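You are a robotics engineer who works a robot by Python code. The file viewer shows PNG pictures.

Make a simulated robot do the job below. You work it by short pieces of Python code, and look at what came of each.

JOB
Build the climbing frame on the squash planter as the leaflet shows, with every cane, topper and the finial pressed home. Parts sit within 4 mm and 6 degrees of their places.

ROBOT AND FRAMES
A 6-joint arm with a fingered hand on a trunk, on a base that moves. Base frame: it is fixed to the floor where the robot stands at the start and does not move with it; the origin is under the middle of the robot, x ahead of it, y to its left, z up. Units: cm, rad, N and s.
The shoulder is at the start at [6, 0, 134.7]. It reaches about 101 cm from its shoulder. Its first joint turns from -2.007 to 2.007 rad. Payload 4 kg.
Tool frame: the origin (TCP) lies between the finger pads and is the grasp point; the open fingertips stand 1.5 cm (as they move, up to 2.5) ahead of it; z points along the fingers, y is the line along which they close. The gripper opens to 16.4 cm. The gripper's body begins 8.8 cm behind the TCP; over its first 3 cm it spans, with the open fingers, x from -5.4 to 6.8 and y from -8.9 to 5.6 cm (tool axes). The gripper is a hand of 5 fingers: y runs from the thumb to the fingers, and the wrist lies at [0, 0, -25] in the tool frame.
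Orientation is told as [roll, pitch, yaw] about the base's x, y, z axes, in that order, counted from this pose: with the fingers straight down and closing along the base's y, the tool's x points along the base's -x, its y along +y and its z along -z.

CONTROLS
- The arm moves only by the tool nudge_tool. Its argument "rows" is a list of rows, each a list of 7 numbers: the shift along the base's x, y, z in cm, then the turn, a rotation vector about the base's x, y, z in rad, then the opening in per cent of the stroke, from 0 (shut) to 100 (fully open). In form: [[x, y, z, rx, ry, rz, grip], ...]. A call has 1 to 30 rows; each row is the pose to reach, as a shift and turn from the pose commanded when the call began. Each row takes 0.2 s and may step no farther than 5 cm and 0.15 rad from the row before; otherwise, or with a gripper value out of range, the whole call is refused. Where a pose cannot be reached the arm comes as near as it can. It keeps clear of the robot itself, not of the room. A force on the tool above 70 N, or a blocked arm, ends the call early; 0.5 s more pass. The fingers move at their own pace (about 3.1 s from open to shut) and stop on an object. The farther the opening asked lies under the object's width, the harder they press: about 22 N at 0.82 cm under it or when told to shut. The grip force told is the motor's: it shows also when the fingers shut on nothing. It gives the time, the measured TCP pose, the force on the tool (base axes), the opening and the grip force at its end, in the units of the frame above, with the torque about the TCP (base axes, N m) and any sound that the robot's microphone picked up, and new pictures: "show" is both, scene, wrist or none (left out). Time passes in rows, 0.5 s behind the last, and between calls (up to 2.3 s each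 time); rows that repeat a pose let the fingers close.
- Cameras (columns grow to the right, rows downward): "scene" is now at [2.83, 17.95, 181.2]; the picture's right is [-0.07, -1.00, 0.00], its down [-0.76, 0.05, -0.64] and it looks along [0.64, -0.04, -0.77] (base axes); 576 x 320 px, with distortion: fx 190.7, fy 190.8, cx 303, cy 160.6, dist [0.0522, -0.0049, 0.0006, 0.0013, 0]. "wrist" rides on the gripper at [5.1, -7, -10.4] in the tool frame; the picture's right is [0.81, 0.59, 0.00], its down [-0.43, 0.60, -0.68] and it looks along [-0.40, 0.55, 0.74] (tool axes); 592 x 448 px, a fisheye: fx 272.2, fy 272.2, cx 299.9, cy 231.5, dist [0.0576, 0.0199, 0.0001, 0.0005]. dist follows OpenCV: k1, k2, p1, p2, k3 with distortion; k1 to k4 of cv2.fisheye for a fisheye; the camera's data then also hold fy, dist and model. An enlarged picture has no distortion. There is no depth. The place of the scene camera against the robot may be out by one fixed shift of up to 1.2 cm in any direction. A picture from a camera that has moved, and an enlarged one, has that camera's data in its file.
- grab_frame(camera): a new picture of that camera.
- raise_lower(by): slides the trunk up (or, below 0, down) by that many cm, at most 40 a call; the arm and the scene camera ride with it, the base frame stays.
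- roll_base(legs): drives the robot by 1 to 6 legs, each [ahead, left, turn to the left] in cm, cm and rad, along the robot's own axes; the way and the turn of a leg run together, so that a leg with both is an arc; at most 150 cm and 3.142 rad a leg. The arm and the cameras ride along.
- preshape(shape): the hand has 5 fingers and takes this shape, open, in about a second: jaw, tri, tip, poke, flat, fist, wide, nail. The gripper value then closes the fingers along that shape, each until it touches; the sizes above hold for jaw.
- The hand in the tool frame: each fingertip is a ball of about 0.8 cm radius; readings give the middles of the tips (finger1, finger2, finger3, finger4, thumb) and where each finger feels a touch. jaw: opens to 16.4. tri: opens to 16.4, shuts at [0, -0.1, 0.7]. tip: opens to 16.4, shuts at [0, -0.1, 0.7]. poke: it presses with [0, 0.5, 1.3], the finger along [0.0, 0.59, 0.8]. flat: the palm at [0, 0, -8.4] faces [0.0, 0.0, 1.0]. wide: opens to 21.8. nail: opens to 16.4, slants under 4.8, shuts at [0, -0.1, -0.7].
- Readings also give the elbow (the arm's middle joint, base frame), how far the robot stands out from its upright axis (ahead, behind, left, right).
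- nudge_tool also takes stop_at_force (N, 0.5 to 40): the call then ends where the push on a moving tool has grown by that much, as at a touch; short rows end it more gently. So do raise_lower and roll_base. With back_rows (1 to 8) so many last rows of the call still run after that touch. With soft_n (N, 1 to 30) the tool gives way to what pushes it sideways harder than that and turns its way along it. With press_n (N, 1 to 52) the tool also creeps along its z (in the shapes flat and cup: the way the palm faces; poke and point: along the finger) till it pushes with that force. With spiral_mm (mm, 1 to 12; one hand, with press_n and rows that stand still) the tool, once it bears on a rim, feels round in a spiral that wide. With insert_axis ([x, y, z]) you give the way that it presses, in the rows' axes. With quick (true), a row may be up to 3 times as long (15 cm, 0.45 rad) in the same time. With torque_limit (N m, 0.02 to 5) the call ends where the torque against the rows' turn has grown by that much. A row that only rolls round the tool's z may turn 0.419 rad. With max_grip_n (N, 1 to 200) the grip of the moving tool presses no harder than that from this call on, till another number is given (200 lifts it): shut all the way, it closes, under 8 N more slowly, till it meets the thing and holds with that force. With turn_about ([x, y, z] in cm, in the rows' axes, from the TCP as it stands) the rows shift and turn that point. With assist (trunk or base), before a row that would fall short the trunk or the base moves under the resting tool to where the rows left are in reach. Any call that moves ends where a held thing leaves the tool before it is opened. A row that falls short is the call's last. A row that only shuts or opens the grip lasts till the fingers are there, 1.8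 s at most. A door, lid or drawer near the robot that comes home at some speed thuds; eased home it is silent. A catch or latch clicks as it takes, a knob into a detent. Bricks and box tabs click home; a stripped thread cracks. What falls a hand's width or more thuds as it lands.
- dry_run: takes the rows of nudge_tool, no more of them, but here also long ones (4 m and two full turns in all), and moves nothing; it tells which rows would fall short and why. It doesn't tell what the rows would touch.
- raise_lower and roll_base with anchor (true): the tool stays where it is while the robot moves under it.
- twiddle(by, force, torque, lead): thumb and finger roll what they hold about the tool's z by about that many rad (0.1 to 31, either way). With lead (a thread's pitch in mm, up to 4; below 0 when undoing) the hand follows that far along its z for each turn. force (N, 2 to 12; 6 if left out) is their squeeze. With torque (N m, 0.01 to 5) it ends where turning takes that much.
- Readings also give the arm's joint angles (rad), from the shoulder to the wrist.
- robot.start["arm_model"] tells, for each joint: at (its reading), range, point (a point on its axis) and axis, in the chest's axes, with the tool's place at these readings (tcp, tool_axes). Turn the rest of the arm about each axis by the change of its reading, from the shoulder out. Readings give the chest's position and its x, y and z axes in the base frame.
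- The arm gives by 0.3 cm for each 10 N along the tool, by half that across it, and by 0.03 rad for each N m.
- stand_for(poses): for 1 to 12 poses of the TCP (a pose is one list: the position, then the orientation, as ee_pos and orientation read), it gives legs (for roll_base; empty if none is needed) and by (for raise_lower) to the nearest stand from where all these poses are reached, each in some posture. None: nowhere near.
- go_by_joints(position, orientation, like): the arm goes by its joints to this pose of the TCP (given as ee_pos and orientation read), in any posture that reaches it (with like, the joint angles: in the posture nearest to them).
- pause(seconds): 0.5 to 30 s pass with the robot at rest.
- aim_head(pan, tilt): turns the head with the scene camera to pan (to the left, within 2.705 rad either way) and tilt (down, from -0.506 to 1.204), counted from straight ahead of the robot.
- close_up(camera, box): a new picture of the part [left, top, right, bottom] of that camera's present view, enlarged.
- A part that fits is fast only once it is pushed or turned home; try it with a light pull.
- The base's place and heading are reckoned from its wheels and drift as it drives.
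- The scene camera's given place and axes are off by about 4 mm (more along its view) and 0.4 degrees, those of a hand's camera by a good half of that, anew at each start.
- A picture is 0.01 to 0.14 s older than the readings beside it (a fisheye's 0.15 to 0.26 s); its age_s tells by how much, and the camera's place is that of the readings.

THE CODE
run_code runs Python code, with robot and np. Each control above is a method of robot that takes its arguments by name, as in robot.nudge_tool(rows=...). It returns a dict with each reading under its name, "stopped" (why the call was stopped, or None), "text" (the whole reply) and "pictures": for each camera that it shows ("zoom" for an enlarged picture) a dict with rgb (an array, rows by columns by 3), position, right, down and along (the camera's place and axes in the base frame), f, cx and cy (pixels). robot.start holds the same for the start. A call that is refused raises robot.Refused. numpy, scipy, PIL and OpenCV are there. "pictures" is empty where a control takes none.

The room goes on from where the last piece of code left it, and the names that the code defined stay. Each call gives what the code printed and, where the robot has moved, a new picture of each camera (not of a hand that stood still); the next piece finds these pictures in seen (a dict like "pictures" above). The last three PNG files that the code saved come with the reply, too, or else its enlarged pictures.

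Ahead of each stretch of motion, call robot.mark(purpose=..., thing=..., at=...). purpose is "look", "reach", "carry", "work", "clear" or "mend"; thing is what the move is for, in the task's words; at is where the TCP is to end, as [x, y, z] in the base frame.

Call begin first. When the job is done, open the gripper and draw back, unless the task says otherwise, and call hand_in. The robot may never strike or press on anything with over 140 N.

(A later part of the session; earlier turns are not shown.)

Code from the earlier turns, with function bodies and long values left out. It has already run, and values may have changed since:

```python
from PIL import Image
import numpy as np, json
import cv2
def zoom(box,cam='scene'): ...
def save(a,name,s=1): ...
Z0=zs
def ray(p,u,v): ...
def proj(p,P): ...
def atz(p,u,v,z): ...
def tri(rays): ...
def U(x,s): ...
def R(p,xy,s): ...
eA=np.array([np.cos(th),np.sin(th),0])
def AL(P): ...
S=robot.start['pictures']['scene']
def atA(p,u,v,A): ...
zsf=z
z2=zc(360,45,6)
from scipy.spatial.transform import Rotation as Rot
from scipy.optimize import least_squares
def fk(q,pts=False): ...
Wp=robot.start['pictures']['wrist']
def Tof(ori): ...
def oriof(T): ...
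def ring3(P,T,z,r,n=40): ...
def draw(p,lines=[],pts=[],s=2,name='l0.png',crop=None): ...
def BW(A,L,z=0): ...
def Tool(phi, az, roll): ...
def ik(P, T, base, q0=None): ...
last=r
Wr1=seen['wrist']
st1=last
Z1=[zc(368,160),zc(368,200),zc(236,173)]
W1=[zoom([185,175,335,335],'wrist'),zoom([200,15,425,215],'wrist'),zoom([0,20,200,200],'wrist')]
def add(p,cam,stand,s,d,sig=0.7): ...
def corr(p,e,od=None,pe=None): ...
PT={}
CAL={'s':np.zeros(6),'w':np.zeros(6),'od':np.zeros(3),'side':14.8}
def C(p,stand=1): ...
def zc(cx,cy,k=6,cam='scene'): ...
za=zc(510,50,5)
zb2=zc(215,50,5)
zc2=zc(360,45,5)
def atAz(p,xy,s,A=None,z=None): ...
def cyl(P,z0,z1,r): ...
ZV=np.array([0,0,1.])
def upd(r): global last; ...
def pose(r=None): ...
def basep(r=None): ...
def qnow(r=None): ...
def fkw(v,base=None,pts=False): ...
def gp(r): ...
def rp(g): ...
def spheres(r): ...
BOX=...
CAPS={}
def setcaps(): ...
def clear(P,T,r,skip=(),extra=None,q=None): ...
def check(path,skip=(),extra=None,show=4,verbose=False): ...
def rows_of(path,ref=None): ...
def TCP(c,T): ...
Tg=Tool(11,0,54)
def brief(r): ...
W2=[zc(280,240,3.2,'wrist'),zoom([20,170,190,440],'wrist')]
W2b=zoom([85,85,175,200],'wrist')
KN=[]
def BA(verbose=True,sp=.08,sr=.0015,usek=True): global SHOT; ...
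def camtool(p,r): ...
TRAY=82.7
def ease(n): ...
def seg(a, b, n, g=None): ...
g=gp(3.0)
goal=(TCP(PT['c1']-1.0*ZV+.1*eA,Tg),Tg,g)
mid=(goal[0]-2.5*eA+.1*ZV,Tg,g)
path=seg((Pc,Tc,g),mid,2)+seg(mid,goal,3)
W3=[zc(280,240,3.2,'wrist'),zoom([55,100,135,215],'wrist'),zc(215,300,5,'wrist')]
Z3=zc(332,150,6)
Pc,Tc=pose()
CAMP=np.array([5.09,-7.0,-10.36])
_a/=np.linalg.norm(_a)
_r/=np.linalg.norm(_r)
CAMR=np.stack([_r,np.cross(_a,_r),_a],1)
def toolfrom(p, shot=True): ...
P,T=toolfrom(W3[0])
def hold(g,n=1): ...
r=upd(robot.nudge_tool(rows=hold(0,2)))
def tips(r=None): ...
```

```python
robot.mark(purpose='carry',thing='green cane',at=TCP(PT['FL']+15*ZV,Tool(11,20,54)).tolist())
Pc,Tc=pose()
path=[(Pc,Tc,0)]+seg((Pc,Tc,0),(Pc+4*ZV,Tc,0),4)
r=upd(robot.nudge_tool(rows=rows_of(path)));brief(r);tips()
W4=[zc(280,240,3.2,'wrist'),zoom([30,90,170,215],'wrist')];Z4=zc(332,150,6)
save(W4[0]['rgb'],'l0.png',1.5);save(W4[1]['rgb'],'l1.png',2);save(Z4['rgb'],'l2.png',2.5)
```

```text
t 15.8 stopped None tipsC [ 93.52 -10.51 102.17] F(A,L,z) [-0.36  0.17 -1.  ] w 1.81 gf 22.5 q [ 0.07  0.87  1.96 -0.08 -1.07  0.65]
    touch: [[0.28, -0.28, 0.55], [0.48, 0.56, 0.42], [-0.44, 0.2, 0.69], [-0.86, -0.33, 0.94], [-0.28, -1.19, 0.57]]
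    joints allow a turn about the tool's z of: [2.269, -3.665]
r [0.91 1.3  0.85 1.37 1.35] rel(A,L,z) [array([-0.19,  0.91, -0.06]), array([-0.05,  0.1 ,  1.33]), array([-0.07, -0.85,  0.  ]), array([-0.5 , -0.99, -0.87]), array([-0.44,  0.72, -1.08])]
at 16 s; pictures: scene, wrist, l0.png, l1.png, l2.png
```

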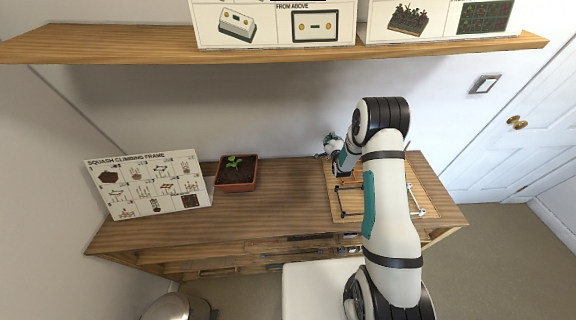

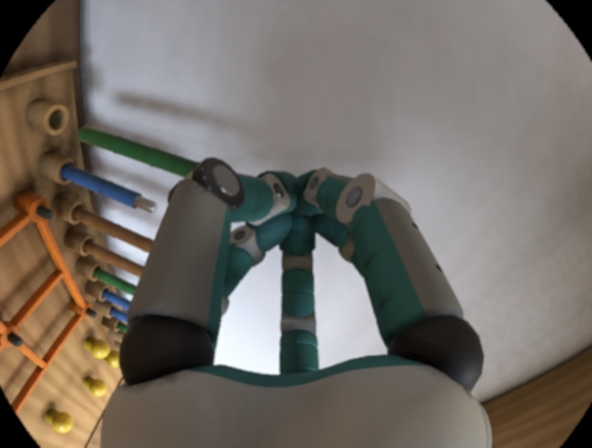

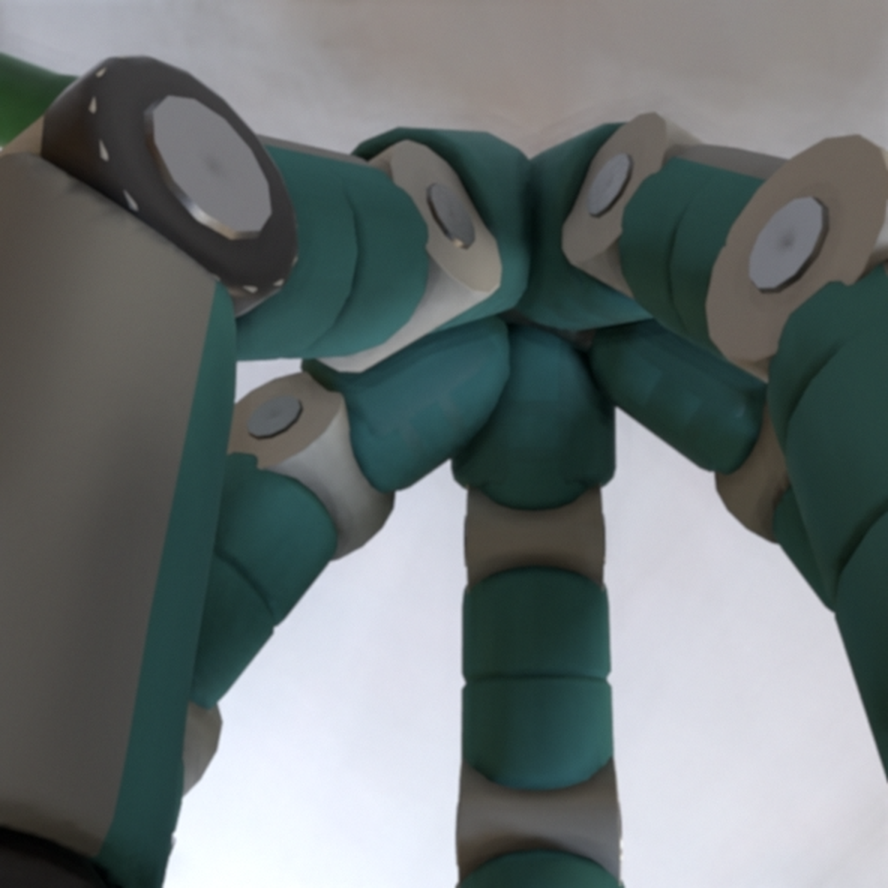

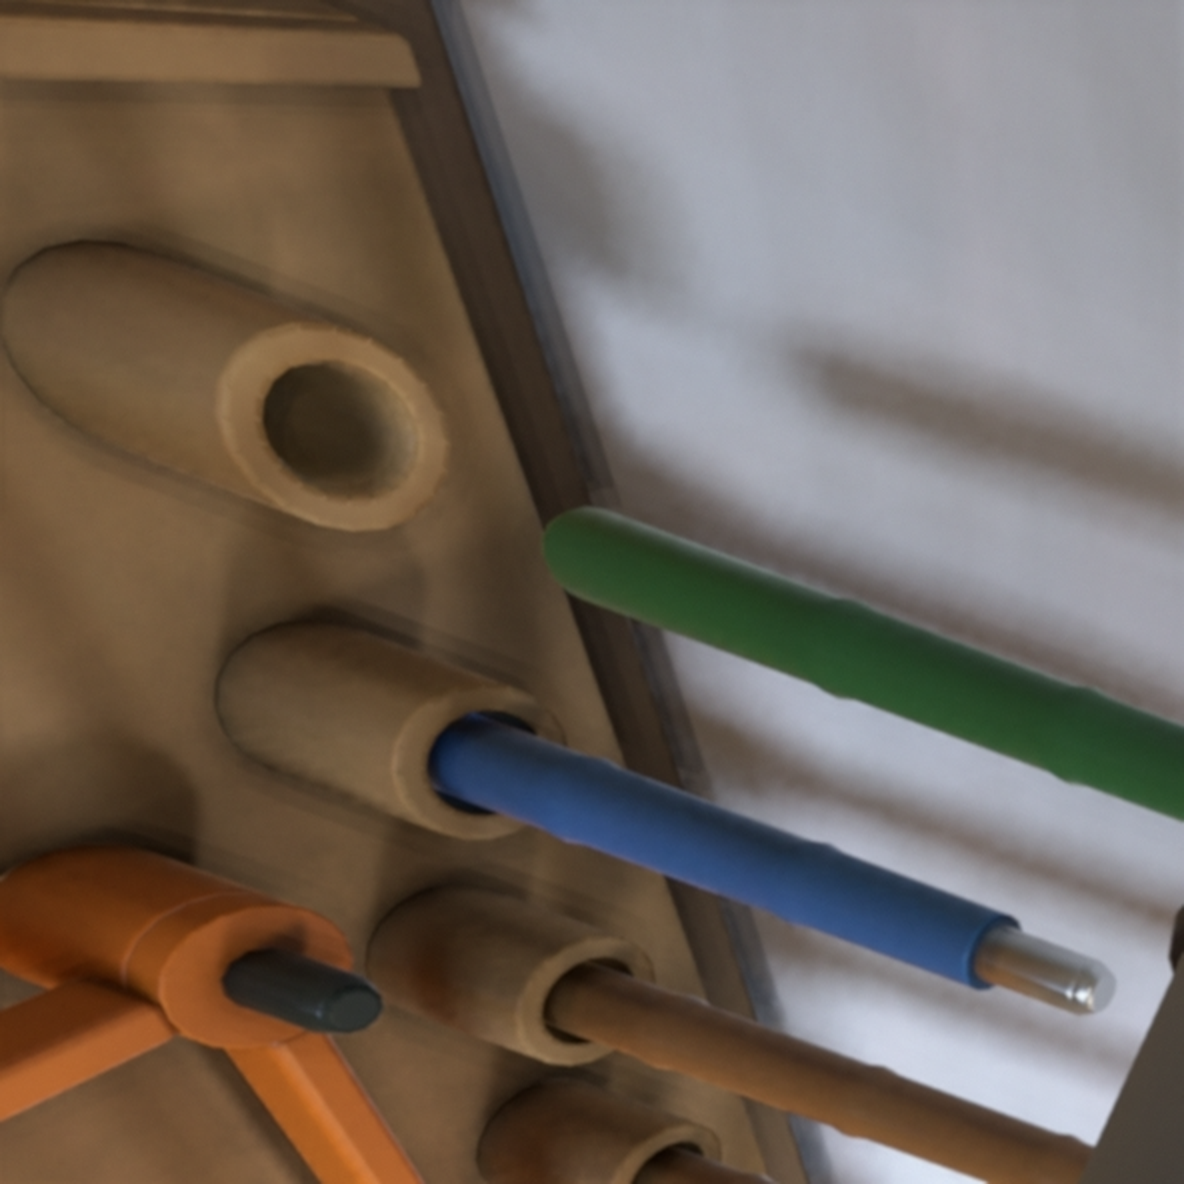

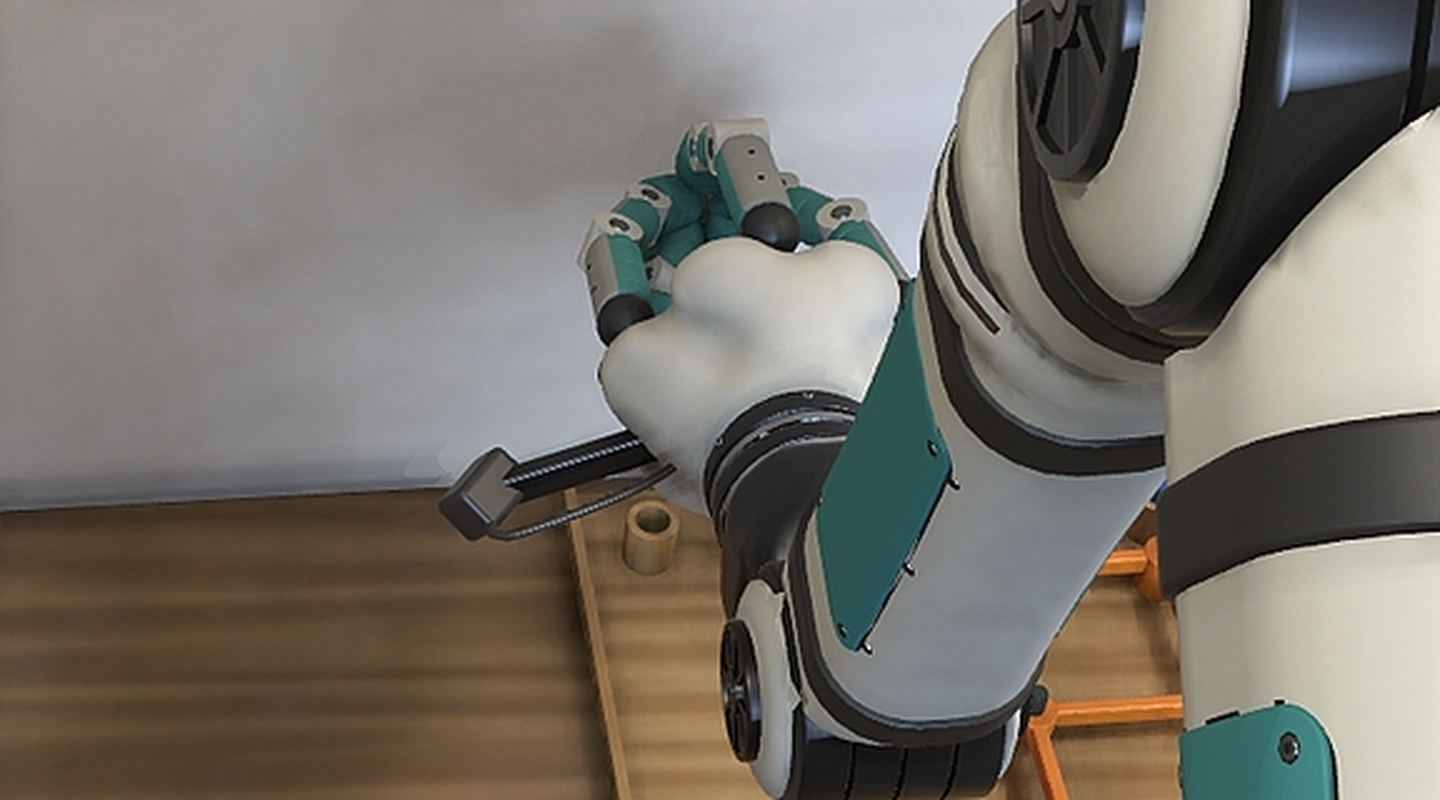

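```python
from scipy.interpolate import BSpline
from scipy.spatial.transform import Slerp
TRAY=82.9;BOX['bench'][1][2]=TRAY;BOX['wall'][0][0]=98.4;BOX['shelf']=([73.5,-61,147.7],[100,110,190]);BOX['planter']=([73.5,29,80],[94,49.5,93.3]);setcaps()
for n,a,b in [('leaf far',(560,210),(650,180)),('leaf near',(640,300),(680,285)),('leafR',(728,192),(802,205)),('leaflet top',None,(103,37))]:
    if a: print(n,AL(tri([R(C(Z0[2],0),a,2.5),R(C(Z1[2]),b,2.5)])[0]))
print('leaflet top',AL(tri([R(C(S,0),(340,481),2.5),R(C(Z1[2]),(103,37),2.5)])[0]))
def curve(ctrl,T0,T1,g0,g1=None,vmax=4.6,rot=(0,1),gr=(0,1),n=None,vend=.25):
    # smooth path through control points of the tips' centre; returns (TCP,T,g) rows
    ctrl=np.array(ctrl,float);k=min(2,len(ctrl)-1)
    kn=np.r_[[0]*k,np.linspace(0,1,len(ctrl)-k+1),[1]*k];u=np.linspace(0,1,600);X=BSpline(kn,ctrl,k)(u)
    s=np.r_[0,np.cumsum(np.linalg.norm(np.diff(X,axis=0),axis=1))];Ltot=s[-1];rv=Rot.from_matrix(T1@T0.T).as_rotvec();g1=g0 if g1 is None else g1
    sm=lambda x:(lambda y:y*y*(3-2*y))(np.clip(x,0,1))
    for m in ([n] if n else range(2,61)):
        t=(np.arange(m)+.5)/m;ramp=min(.45,3.5/m)
        v=np.minimum(1,np.minimum(.3+.7*t/ramp,vend+(1-vend)*(1-t)/ramp));f=np.cumsum(v)/v.sum()
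        fr=sm((f-rot[0])/(rot[1]-rot[0]))*.5+.5*np.clip((f-rot[0])/(rot[1]-rot[0]),0,1)
        if np.diff(np.r_[0,f]).max()*Ltot<=vmax and np.diff(np.r_[0,fr]).max()*np.linalg.norm(rv)<=.14: break
    out=[]
    for a,b in zip(f,fr):
        c=np.array([np.interp(a*Ltot,s,X[:,j]) for j in range(3)]);T=Rot.from_rotvec(rv*b).as_matrix()@T0
        out.append((TCP(c,T),T,float(g0+(g1-g0)*np.clip((a-gr[0])/(gr[1]-gr[0]),0,1))))
    return out
def cen(r=None):
    P,T=pose(r);return P+.7*T[:,2]
def Rz(deg): return Rot.from_euler('z',deg,degrees=True).as_matrix()
# cane in the hand from the wrist ray and its length
def bottom_from(p,uv,s,length,top_h=.8):
    P,T=toolfrom(p,False);o,d=R(C(p),uv,s);top=P+.7*T[:,2]+top_h*ZV
    b=(o-top)@d;t=-b+np.sqrt(b*b-((o-top)@(o-top)-length**2));B=o+t*d
    return B,T.T@(B-P),top
B,bt,top=bottom_from(W4[1],(590,555),2,16.3);print('bottom-top',AL(B-top),AL(B))
Pc,Tc=pose();T1=Tool(11,20,54);c0=cen()
cg=PT['FL']+1.8*ZV-T1@(bt-[0,0,.7])
path=curve([c0,c0+BW(-2,1,6),BW(89,12,117),BW(90,42,119),cg+4*ZV,cg],Tc,T1,0)
ex=np.array([np.r_[np.array([0,0,.7])+(bt-[0,0,.7])*t,.5] for t in (.3,.5,.7,.85,.97)])
Q=check(path,skip=('c1',),extra=ex,show=6)
```

```text
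leaf far [84.35 39.5  99.98]
leaf near [79.64 37.79 99.95]
leafR [85.36 35.43 96.9 ]
leaflet top [ 84.93  54.12 107.11]
bottom-top [  0.93  -1.02 -16.24] [ 94.41 -11.58  86.75]
rows 18 max dq 0.12 ik err 0.0 min|q5| 0.67 q end [-0.81  0.98  1.38  0.73 -0.71  0.13] clear [('plant', (0.2, 17)), ('planter', (1.7, 17)), ('c2', (2.4, 0)), ('wall', (4.0, 0)), ('bench', (5.4, 0)), ('oFL', (5.6, 0))]
at 16 s; pictures: none, as the robot has not moved
```

```python
BOX['plant']=([78,34.5,90],[88,44,100.8]);CAPS['leafedge']=(BW(68.5,53,82),BW(85,54.1,107),.5);CAPS['leafedge2']=(BW(68.5,58,82),BW(85,59,107),.5)
def align(a,b):
    a=a/np.linalg.norm(a);b=b/np.linalg.norm(b);v=np.cross(a,b);n=np.linalg.norm(v)
    return np.eye(3) if n<1e-9 else Rot.from_rotvec(v/n*np.arctan2(n,a@b)).as_matrix()
tt=np.array([0,0,.7])+Tc.T@(.8*ZV)
T1=Tool(11,20,54);T1=align(T1@(bt-tt),-ZV)@T1
cg=PT['FL']+2.0*ZV-T1@(bt-[0,0,.7])
path=curve([c0,c0+BW(-2,1,6),BW(90,12,117),BW(91,44,120),cg+4*ZV,cg],Tc,T1,0)
Q=check(path,skip=('c1',),extra=ex,show=6)
CAPS.pop('c1')
r=upd(robot.nudge_tool(rows=rows_of(path)));brief(r);tips()
def look(P,kw=5,ks=6):
    pw=robot.grab_frame(camera='wrist')['pictures']['wrist'];ps=robot.grab_frame(camera='scene')['pictures']['scene']
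    return zc(*proj(C(pw),P),kw,'wrist'),zc(*proj(C(ps),P),ks)
W5,Z5=look(PT['FL']+2*ZV)
draw(C(W5),[ring3(PT['FL'],np.eye(3),0,1.03)],[PT['FL'],PT['FL']+2*ZV],2,'l0.png');draw(C(Z5),[],[PT['FL'],PT['FL']+2*ZV],2.5,'l1.png')
```

```text
rows 18 max dq 0.12 ik err 0.0 min|q5| 0.57 q end [-0.78  0.96  1.36  0.75 -0.62  0.15] clear [('planter', (1.9, 17)), ('c2', (2.5, 0)), ('plant', (3.1, 15)), ('wall', (4.0, 0)), ('bench', (5.4, 0)), ('oFL', (5.6, 0))]
t 20.3 stopped None tipsC [ 91.35  46.32 110.81] F(A,L,z) [-0.85  0.07 -0.4 ] w 1.81 gf 22.6 q [-0.78  0.94  1.38  0.73 -0.61  0.17]
    touch: [[0.23, -0.19, 0.58], [0.34, 0.64, 0.52], [-0.3, 0.33, 0.57], [-0.96, -0.47, 1.0], [-0.36, -1.22, 0.85]]
    joints allow a turn about the tool's z of: [2.793, -3.142]
r [0.81 1.18 0.85 1.3  1.35] rel(A,L,z) [array([-0.5 ,  0.67,  0.14]), array([ 0.04, -0.03,  1.21]), array([ 0.23, -0.82, -0.04]), array([-0.25, -0.95, -0.91]), array([-0.75,  0.56, -1.01])]
at 20 s; pictures: scene, wrist, l0.png, l1.png
```

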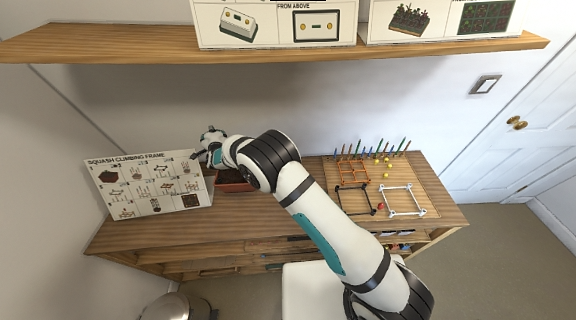

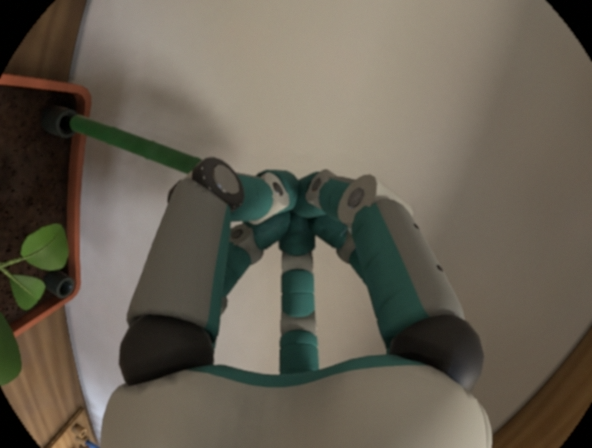

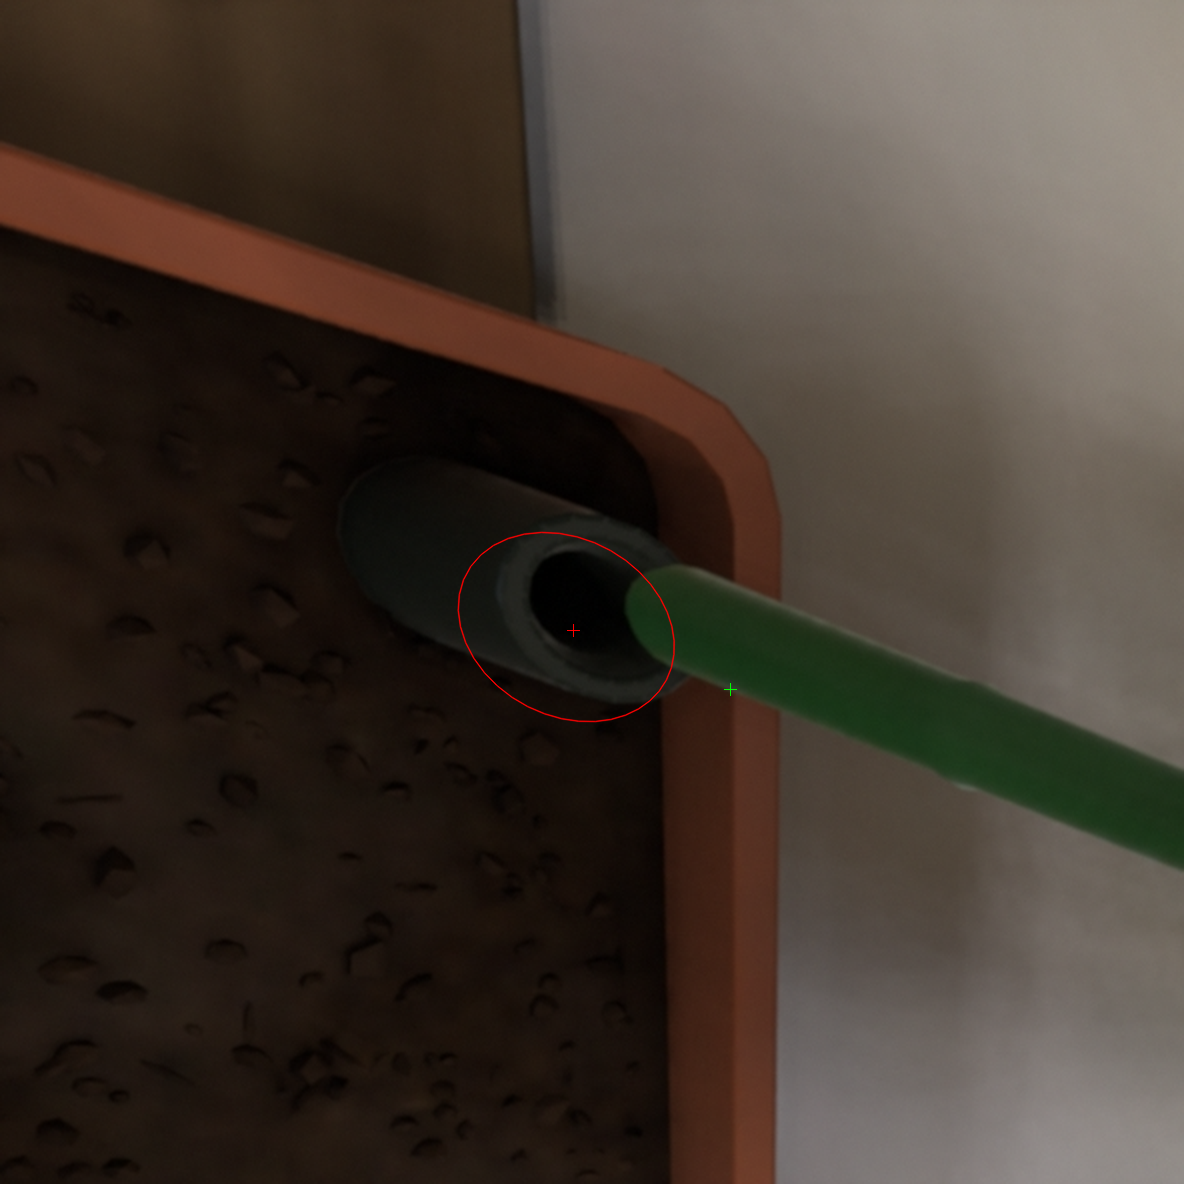

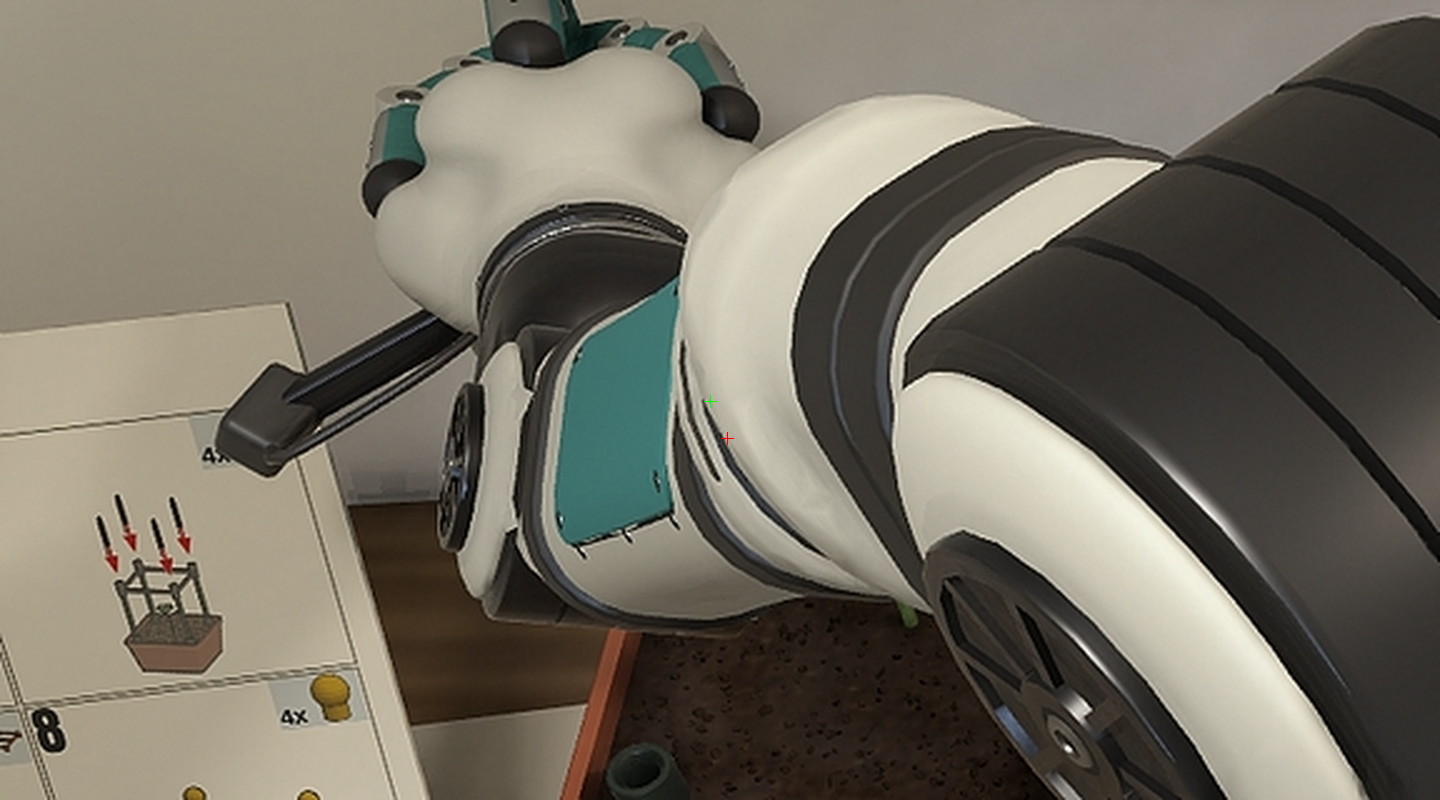

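```python
def bright(p,gam=.55):
    q=dict(p);q['rgb']=(255*(p['rgb']/255.)**gam).astype(np.uint8);return q
W5b=zc(*proj(C(seen['wrist']),PT['FR']),6,'wrist')
draw(bright(C(W5b)),[ring3(PT['FR'],np.eye(3),0,1.03)],[PT['FR']],2,'l0.png')
draw(bright(C(W5)),[],[],4,'l1.png',crop=[650,800,1850,1600])
q=corr(W3[1],CAL['w'],None,SHOT[('w',tuple(np.round(W3[1]['position'],2)))])
draw(q,cyl(PT['k1'],PT['k1'][2],82.9,1.0)+cyl(PT['k1'],PT['k1'][2],PT['k1'][2],.67)+cyl(PT['k1'],86.5,87.5,.5),[],2,'l2.png')
```

```text
at 20 s; pictures: l0.png, l1.png, l2.png
```

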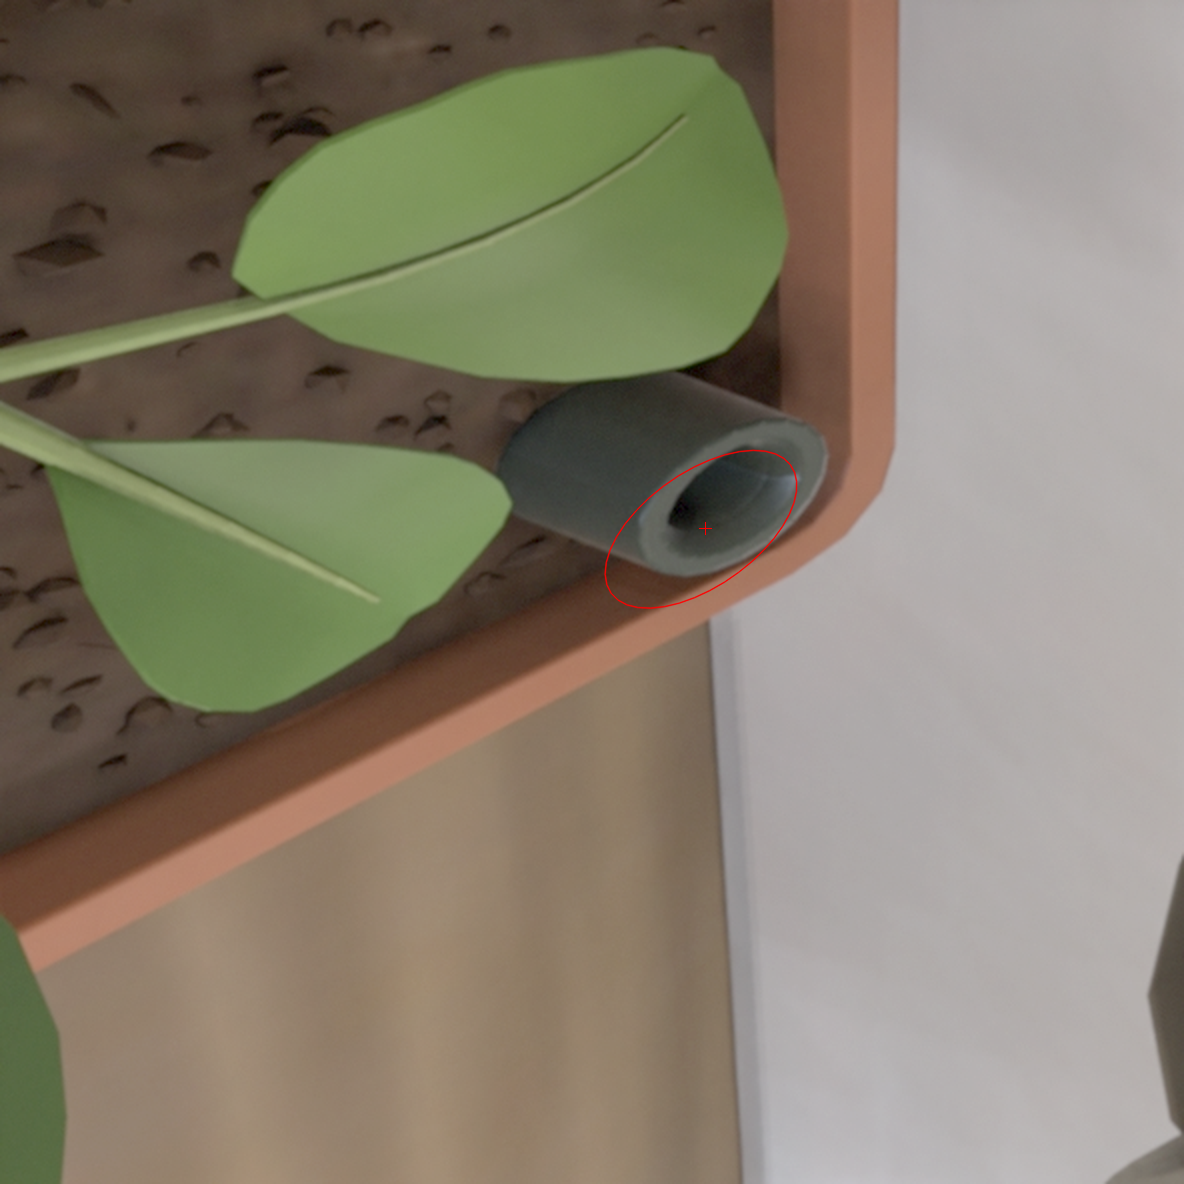

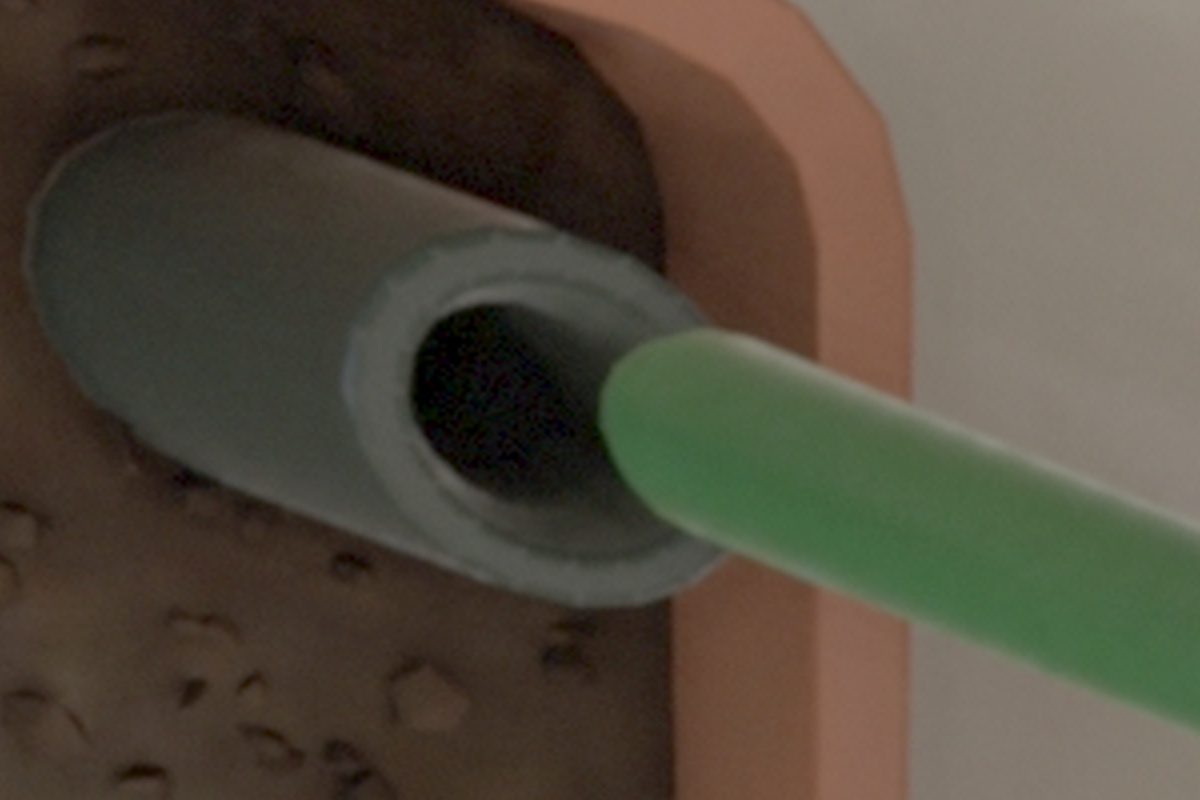

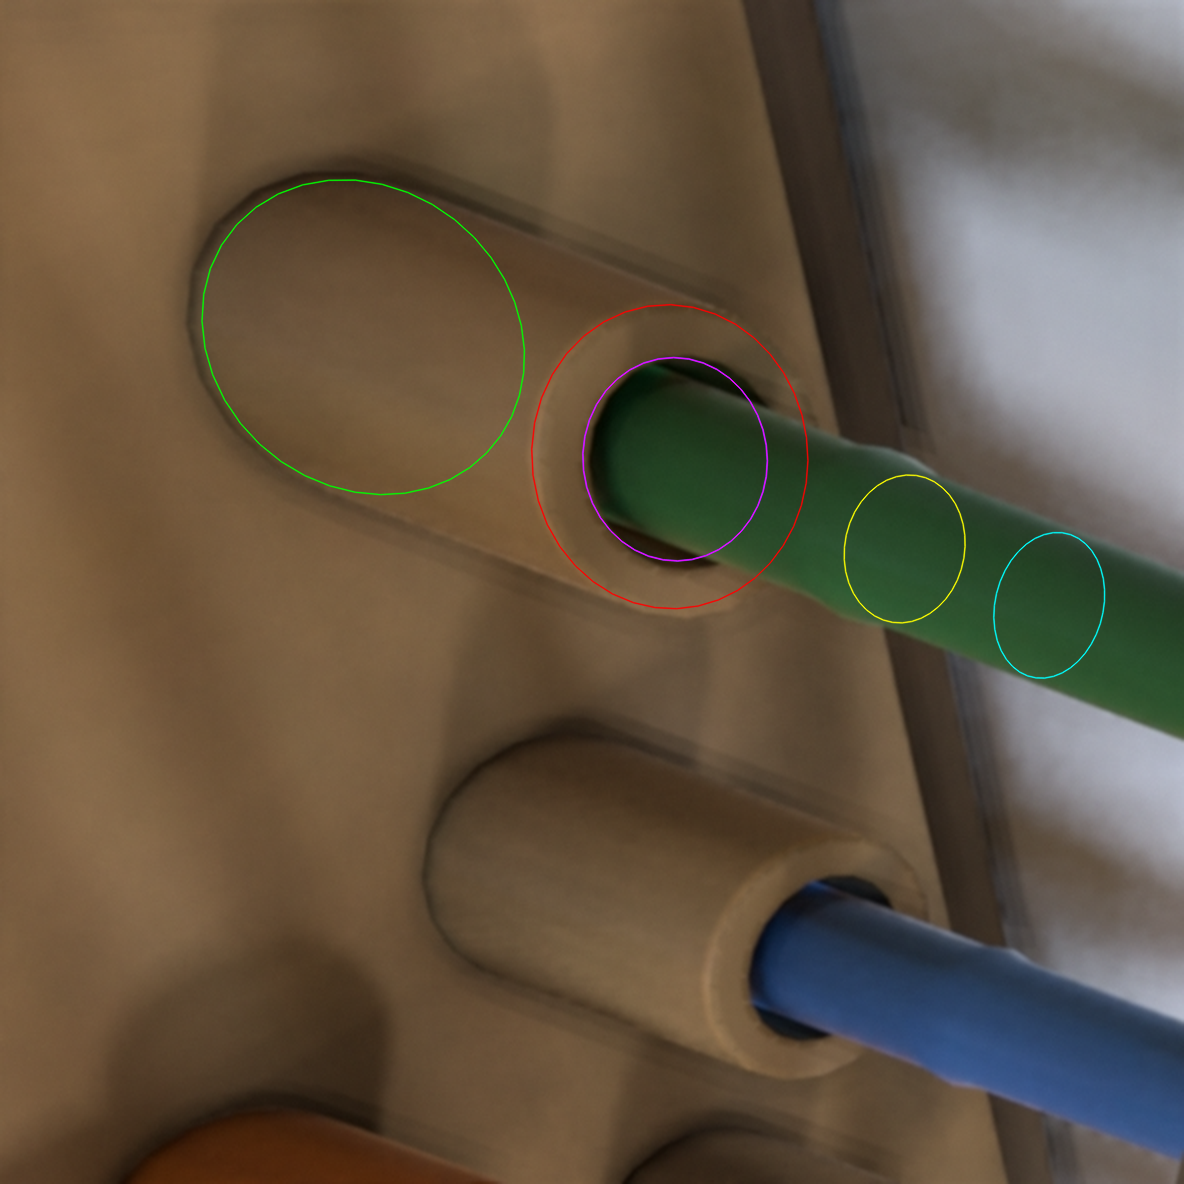

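```python
add(W5,'w',1,2,dict(FL=(603.5,611.5)),1.5);add(W5b,'w',1,2,dict(FR=(736.5,496.5)),1.5);add(Z5,'s',1,2.5,dict(NL=(640,771)))
KN.append((Z5,pose(),{1:(U(527,2.5),U(49,2.5)),0:(U(394,2.5),U(188,2.5)),2:(U(730,2.5),U(113,2.5))}))
BA(['c1','c5','c12','k1','FL','FR','NL','NR','bH','y1'])
from scipy.ndimage import map_coordinates,gaussian_filter
def rays(p,uv):
    uv=np.atleast_2d(uv);d=np.outer((uv[:,0]-p['cx'])/p['f'],p['right'])+np.outer((uv[:,1]-p['cy'])/p['f'],p['down'])+p['along']
    return d/np.linalg.norm(d,axis=1)[:,None]
def cane_outline(p,B,top,r,smax):
    # 3d outline points and outward directions of a cylinder's sides and foot
    a=(top-B)/np.linalg.norm(top-B);v=B-p['position'];n=np.cross(a,v);n/=np.linalg.norm(n);w=np.cross(n,a)
    if w@v<0: w=-w
    w=-w if (a@v)<0 else w   # the foot's outline is the rim on the side that shows
    s=np.linspace(.3,smax,22);X=[B+a*t+sg*n*r for sg in(1,-1) for t in s];N=[sg*n for sg in(1,-1) for t in s]
    for t in np.linspace(-1.2,1.2,14): u=w*np.cos(t)+n*np.sin(t);X.append(B+u*r);N.append(u)
    return np.array(X),np.array(N)
def edge_fit(p,model,x0,prior=None,wins=(14,6,3),show=None,blur=1.0,s=2):
    im=np.stack([gaussian_filter((p['rgb'][...,c]/255.)**.6,blur) for c in range(3)],-1);x=np.array(x0,float);H,W=im.shape[:2]
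    for win in wins:
        X,N=model(x);uv=proj(p,X);n2=proj(p,X+.01*N)-uv;n2/=np.linalg.norm(n2,axis=1)[:,None]
        if len(X)>2:
            pass
        t=np.arange(-win,win+.01,.25);pts=uv[:,None]+t[None,:,None]*n2[:,None]
        pr=np.stack([map_coordinates(im[...,c],[pts[...,1],pts[...,0]],order=1,mode='nearest') for c in range(3)],-1)
        dg=np.gradient(pr,axis=1);ch=dg-dg.mean(-1,keepdims=True);gm=np.sqrt((dg**2).sum(-1)+8*(ch**2).sum(-1))
        k=(gm*np.exp(-.5*(t/win)**2)).argmax(1);e=uv+t[k][:,None]*n2
        ok=(uv[:,0]>3)&(uv[:,0]<W-4)&(uv[:,1]>3)&(uv[:,1]<H-4)&(gm.max(1)>.003)
        def f(y):
            rr=((proj(p,model(y)[0])-e)*n2).sum(1)[ok]/.7
            return np.r_[rr,prior(y)] if prior else rr
        o=least_squares(f,x,loss='cauchy',f_scale=1.5);x=o.x
    res=f(x)[:ok.sum()]*.7
    if show:
        img=np.array(Image.fromarray(bright(p,.7)['rgb']).resize((int(W*s),int(H*s)),Image.LANCZOS))
        for a in proj(p,model(x)[0]): cv2.circle(img,tuple(np.round((a+.5)*s-.5).astype(int).tolist()),2,(255,0,0),-1)
        for a in e[ok]: cv2.circle(img,tuple(np.round((a+.5)*s-.5).astype(int).tolist()),1,(255,255,0),-1)
        Image.fromarray(img).save(show)
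    return x,float(np.median(np.abs(res))),int(ok.sum())
def Cs(p):
    cam='w' if p['rgb'].shape[1]==592 else 's';return corr(p,CAL[cam],None,SHOT.get((cam,tuple(np.round(p['position'],2)))))
def fitcane(p,B0,length,top_h=.8,r=.51,free=False,show='l0.png',smax=7):
    q=Cs(p);P,T=toolfrom(p);top=P+.7*T[:,2]+top_h*ZV
    m=lambda x:cane_outline(q,x[:3],top+x[3:6],r,smax)
    pr=lambda x:np.r_[x[3:5]/.1,x[5]/.001,(np.linalg.norm(x[:3]-top-x[3:6])-length)/(3 if free else .01)]
    x,e,n=edge_fit(q,m,np.r_[B0,0,0,0],pr,show=show)
    print('foot',AL(x[:3]),'top off',AL(x[3:6]),'foot-top',AL(x[:3]-top-x[3:6]),'res',round(e,2),n);return x[:3],top+x[3:6]
B0=bottom_from(W5,(670,612.5),2,16.35)[0]
fitcane(W5,B0,16.35,free=True);B,top=fitcane(W5,B0,16.35);print('foot - socket',AL(B-PT['FL']))
```

```text
kn [-0.7 -1.  -1.4 -0.4 -0.9 -0. ]
kn [ 1.2 -0.   0.5  0.4  0.7  0.3]
kn [ 0.2 -0.3  0.  -0. ]
kn [ 0.2 -0.3 -0.1 -0.1]
kn [ 0.2 -0.3  0.4  0.  -0.5  0. ]
cost 43.4 {'s': [1.1194, -0.2349, 0.814, 0.0056, 0.0052, 0.0071], 'w': [-0.0363, -0.0218, -0.2446, 0.0017, -0.0005, -0.0057], 'od': [0.4186, 0.0679, 0.0072], 'side': 14.3737, 'kn': [4.6963, -8.8309]}
s [  2.83  17.95 181.2 ] [ 0.03  0.01 -0.05] [0.4 0.8 1. ]
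s [ 12.85  18.55 171.17] [0.01 0.   0.01] [ 0.4 -0.4 -0.1]
s [ 13.04  18.26 171.21] [-0.01 -0.01 -0.01] [-0.5  0.4 -0.5]
s [ 13.08  18.14 171.22] [-0.04  0.01  0.01] [ 0.3  0.4 -0.4]
w [ 48.55  78.57 111.55] [-0.04 -0.02 -0.02] [-0.   0.4 -0.5]
w [ 53.78 -30.48 126.56] [-0.03 -0.01  0.03] [ 1.2 -0.4 -0.2]
w [71.33 32.39 97.64] [ 0.04 -0.04  0.01] [-2.2  0.2  0.9]
w [75.17 33.46 97.56] [ 0.12  0.01 -0.11] [0.5 0.3 0.6]
w [ 80.12  -3.41 116.52] [-0.07  0.05  0.15] [-0.2  0.2 -0.1]
FL [91.35 46.49 93.01] [0.14 0.13 0.19]
FR [91.13 32.11 93.02] [0.14 0.11 0.19]
NL [76.98 46.71 93.01] [0.13 0.13 0.19]
NR [76.76 32.33 93.01] [0.13 0.11 0.19]
bH [ 58.06 -12.19  86.7 ] [0.11 0.08 0.19]
c1 [ 93.66 -10.4   99.17] [0.15 0.06 0.16]
c12 [ 93.48 -55.4   96.16] [0.21 0.11 0.17]
c5 [ 93.55 -26.75  99.17] [0.16 0.07 0.16]
k1 [ 93.66 -10.36  84.83] [0.15 0.06 0.19]
y1 [ 79.24 -40.15  84.94] [0.16 0.08 0.19]
foot [90.11 47.05 95.54] top off [0.03 0.09 0.  ] foot-top [ -1.03   0.74 -16.09] res 0.28 49
foot [90.28 47.01 95.32] top off [0.   0.11 0.  ] foot-top [ -0.83   0.68 -16.31] res 0.29 49
foot - socket [-1.07  0.52  2.31]
at 20 s; pictures: l0.png
```

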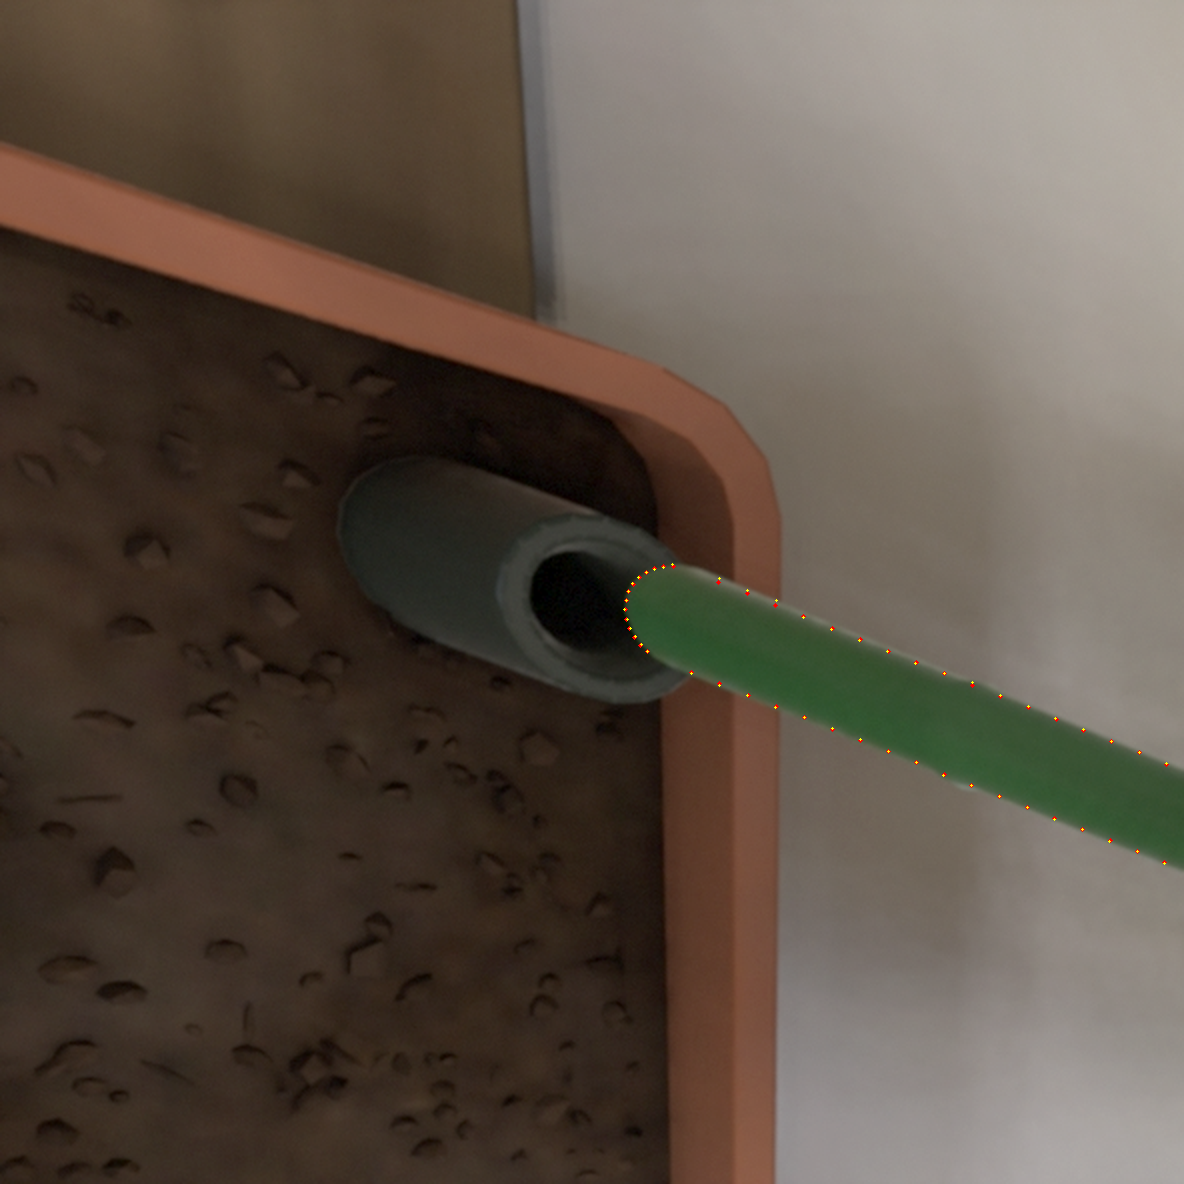

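```python
def intool(p,X):
    P,T=toolfrom(p);return T.T@(X-P)
Bq,tq=fitcane(W4[1],bottom_from(W4[1],(590,555),2,16.35)[0],16.35,show='l1.png');print(intool(W4[1],Bq));Bq,tq=fitcane(W4[1],Bq,16.35,free=True,show=None);print(intool(W4[1],Bq))
print(intool(W5,B),'at the grasp',intool(W3[0],np.r_[PT['c1'][:2],82.8]))
W6=look(PT['FL']+2*ZV)[0];B2,t2=fitcane(W6,B,16.35,show=None);print(intool(W6,B2))
```

```text
foot [ 94.4  -11.5   86.71] top off [-0.02  0.13  0.  ] foot-top [  0.94  -1.08 -16.29] res 0.32 58
[ -9.57 -11.61   4.58]
foot [ 94.1  -11.27  87.07] top off [ 0.03  0.08 -0.  ] foot-top [  0.59  -0.79 -15.92] res 0.24 58
[ -9.21 -11.51   4.22]
[ -8.87 -12.32   4.11] at the grasp [ -8.74 -12.05   3.54]
foot [90.28 47.   95.32] top off [0.01 0.1  0.  ] foot-top [ -0.84   0.68 -16.31] res 0.26 51
[ -8.87 -12.32   4.1 ]
at 20 s; pictures: l1.png
```

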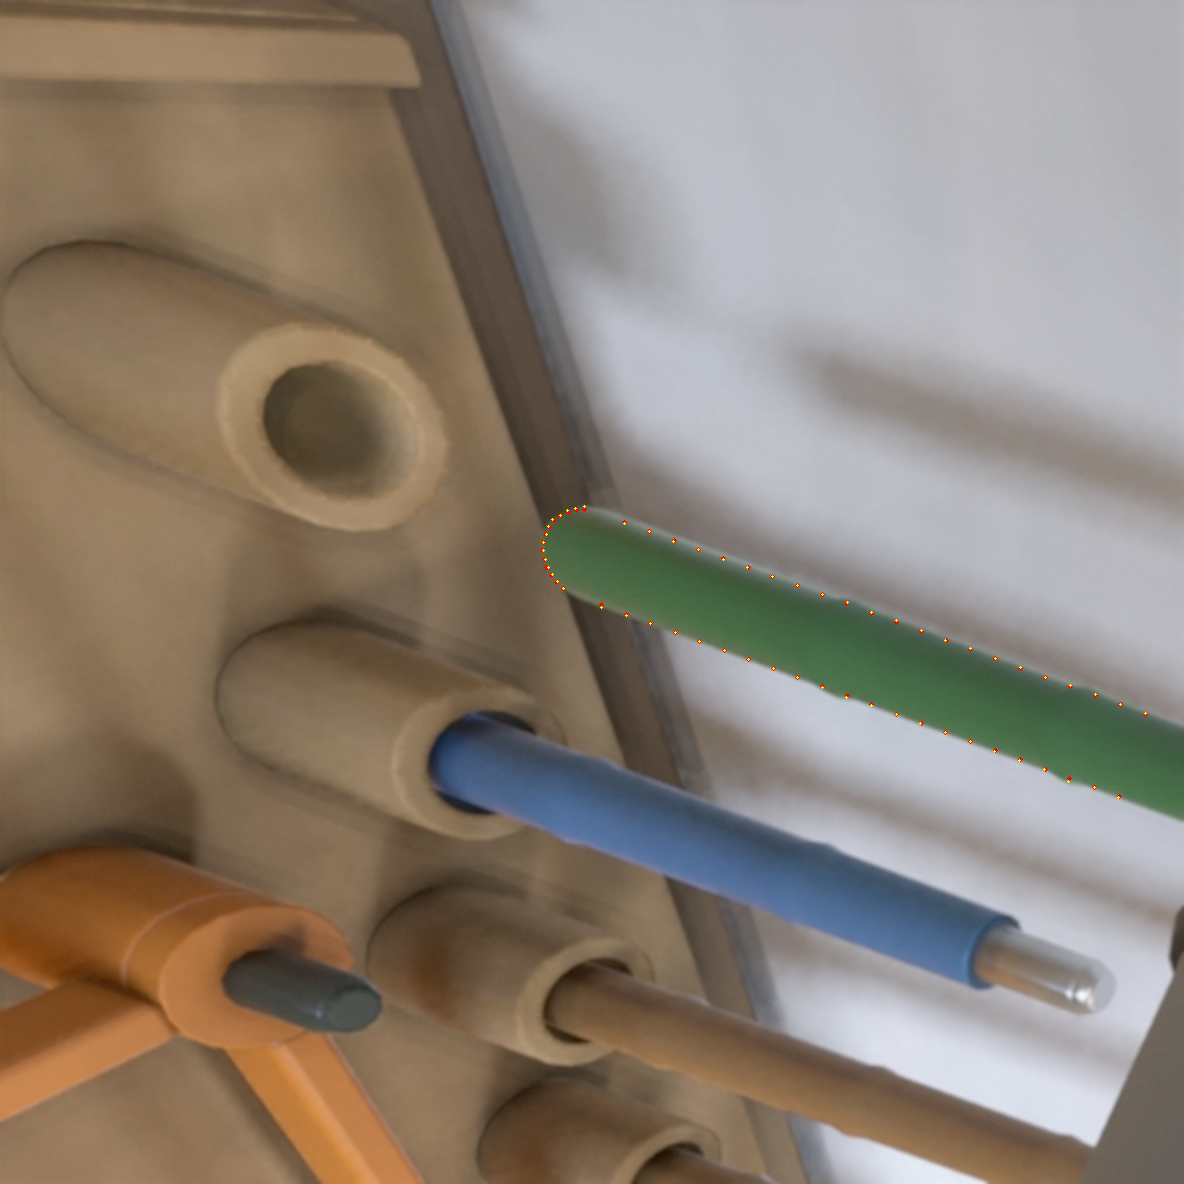

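```python
def move_rows(dP,dR,n,g,n0=0):
    rv=Rot.from_matrix(dR).as_rotvec()
    return [[float(x) for x in np.r_[dP*s,rv*s,g]] for s in ease(n)]
def plumb(p,B,top,target):
    # shift and turn of the TCP that stands the cane plumb with its foot at target
    P,T=toolfrom(p);dR=align(B-top,-ZV);return target+dR@(P-B)-P,dR
B,top=fitcane(W5,B,16.25,show=None)
dP,dR=plumb(W5,B,top,PT['FL']+.7*ZV);print(AL(dP))
r=upd(robot.nudge_tool(rows=move_rows(dP,dR,3,0)));brief(r);tips()
W6=look(PT['FL']+2*ZV)[0];B,top=fitcane(W6,PT['FL']+.7*ZV,16.25);print(intool(W6,B),'foot - socket',AL(B-PT['FL']))
draw(bright(Cs(W6)),[ring3(PT['FL'],np.eye(3),0,1.03)],[PT['FL']],2,'l1.png')
```

```text
foot [90.2  47.03 95.43] top off [0.01 0.09 0.  ] foot-top [ -0.93   0.71 -16.21] res 0.29 49
[ 0.26  0.14 -1.69]
t 21.2 stopped None tipsC [ 91.52  46.41 109.11] F(A,L,z) [-0.32  0.26 -1.  ] w 1.77 gf 21.8 q [-0.78  1.    1.35  0.7  -0.68  0.14]
    touch: [[0.41, -0.15, 0.69], [0.34, 0.57, 0.44], [-0.3, 0.33, 0.67], [-0.99, -0.42, 1.03], [-0.39, -1.31, 0.91]]
    joints allow a turn about the tool's z of: [2.793, -3.142]
r [0.76 1.18 0.75 1.3  1.35] rel(A,L,z) [array([-0.43,  0.65,  0.14]), array([-0.03,  0.03,  1.21]), array([ 0.25, -0.7 ,  0.06]), array([-0.19, -0.99, -0.88]), array([-0.69,  0.51, -1.07])]
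foot [91.42 46.47 93.67] top off [0.02 0.12 0.  ] foot-top [ -0.08  -0.03 -16.25] res 0.28 51
[ -8.83 -12.26   3.94] foot - socket [ 0.07 -0.02  0.66]
at 21 s; pictures: scene, wrist, l0.png, l1.png
```

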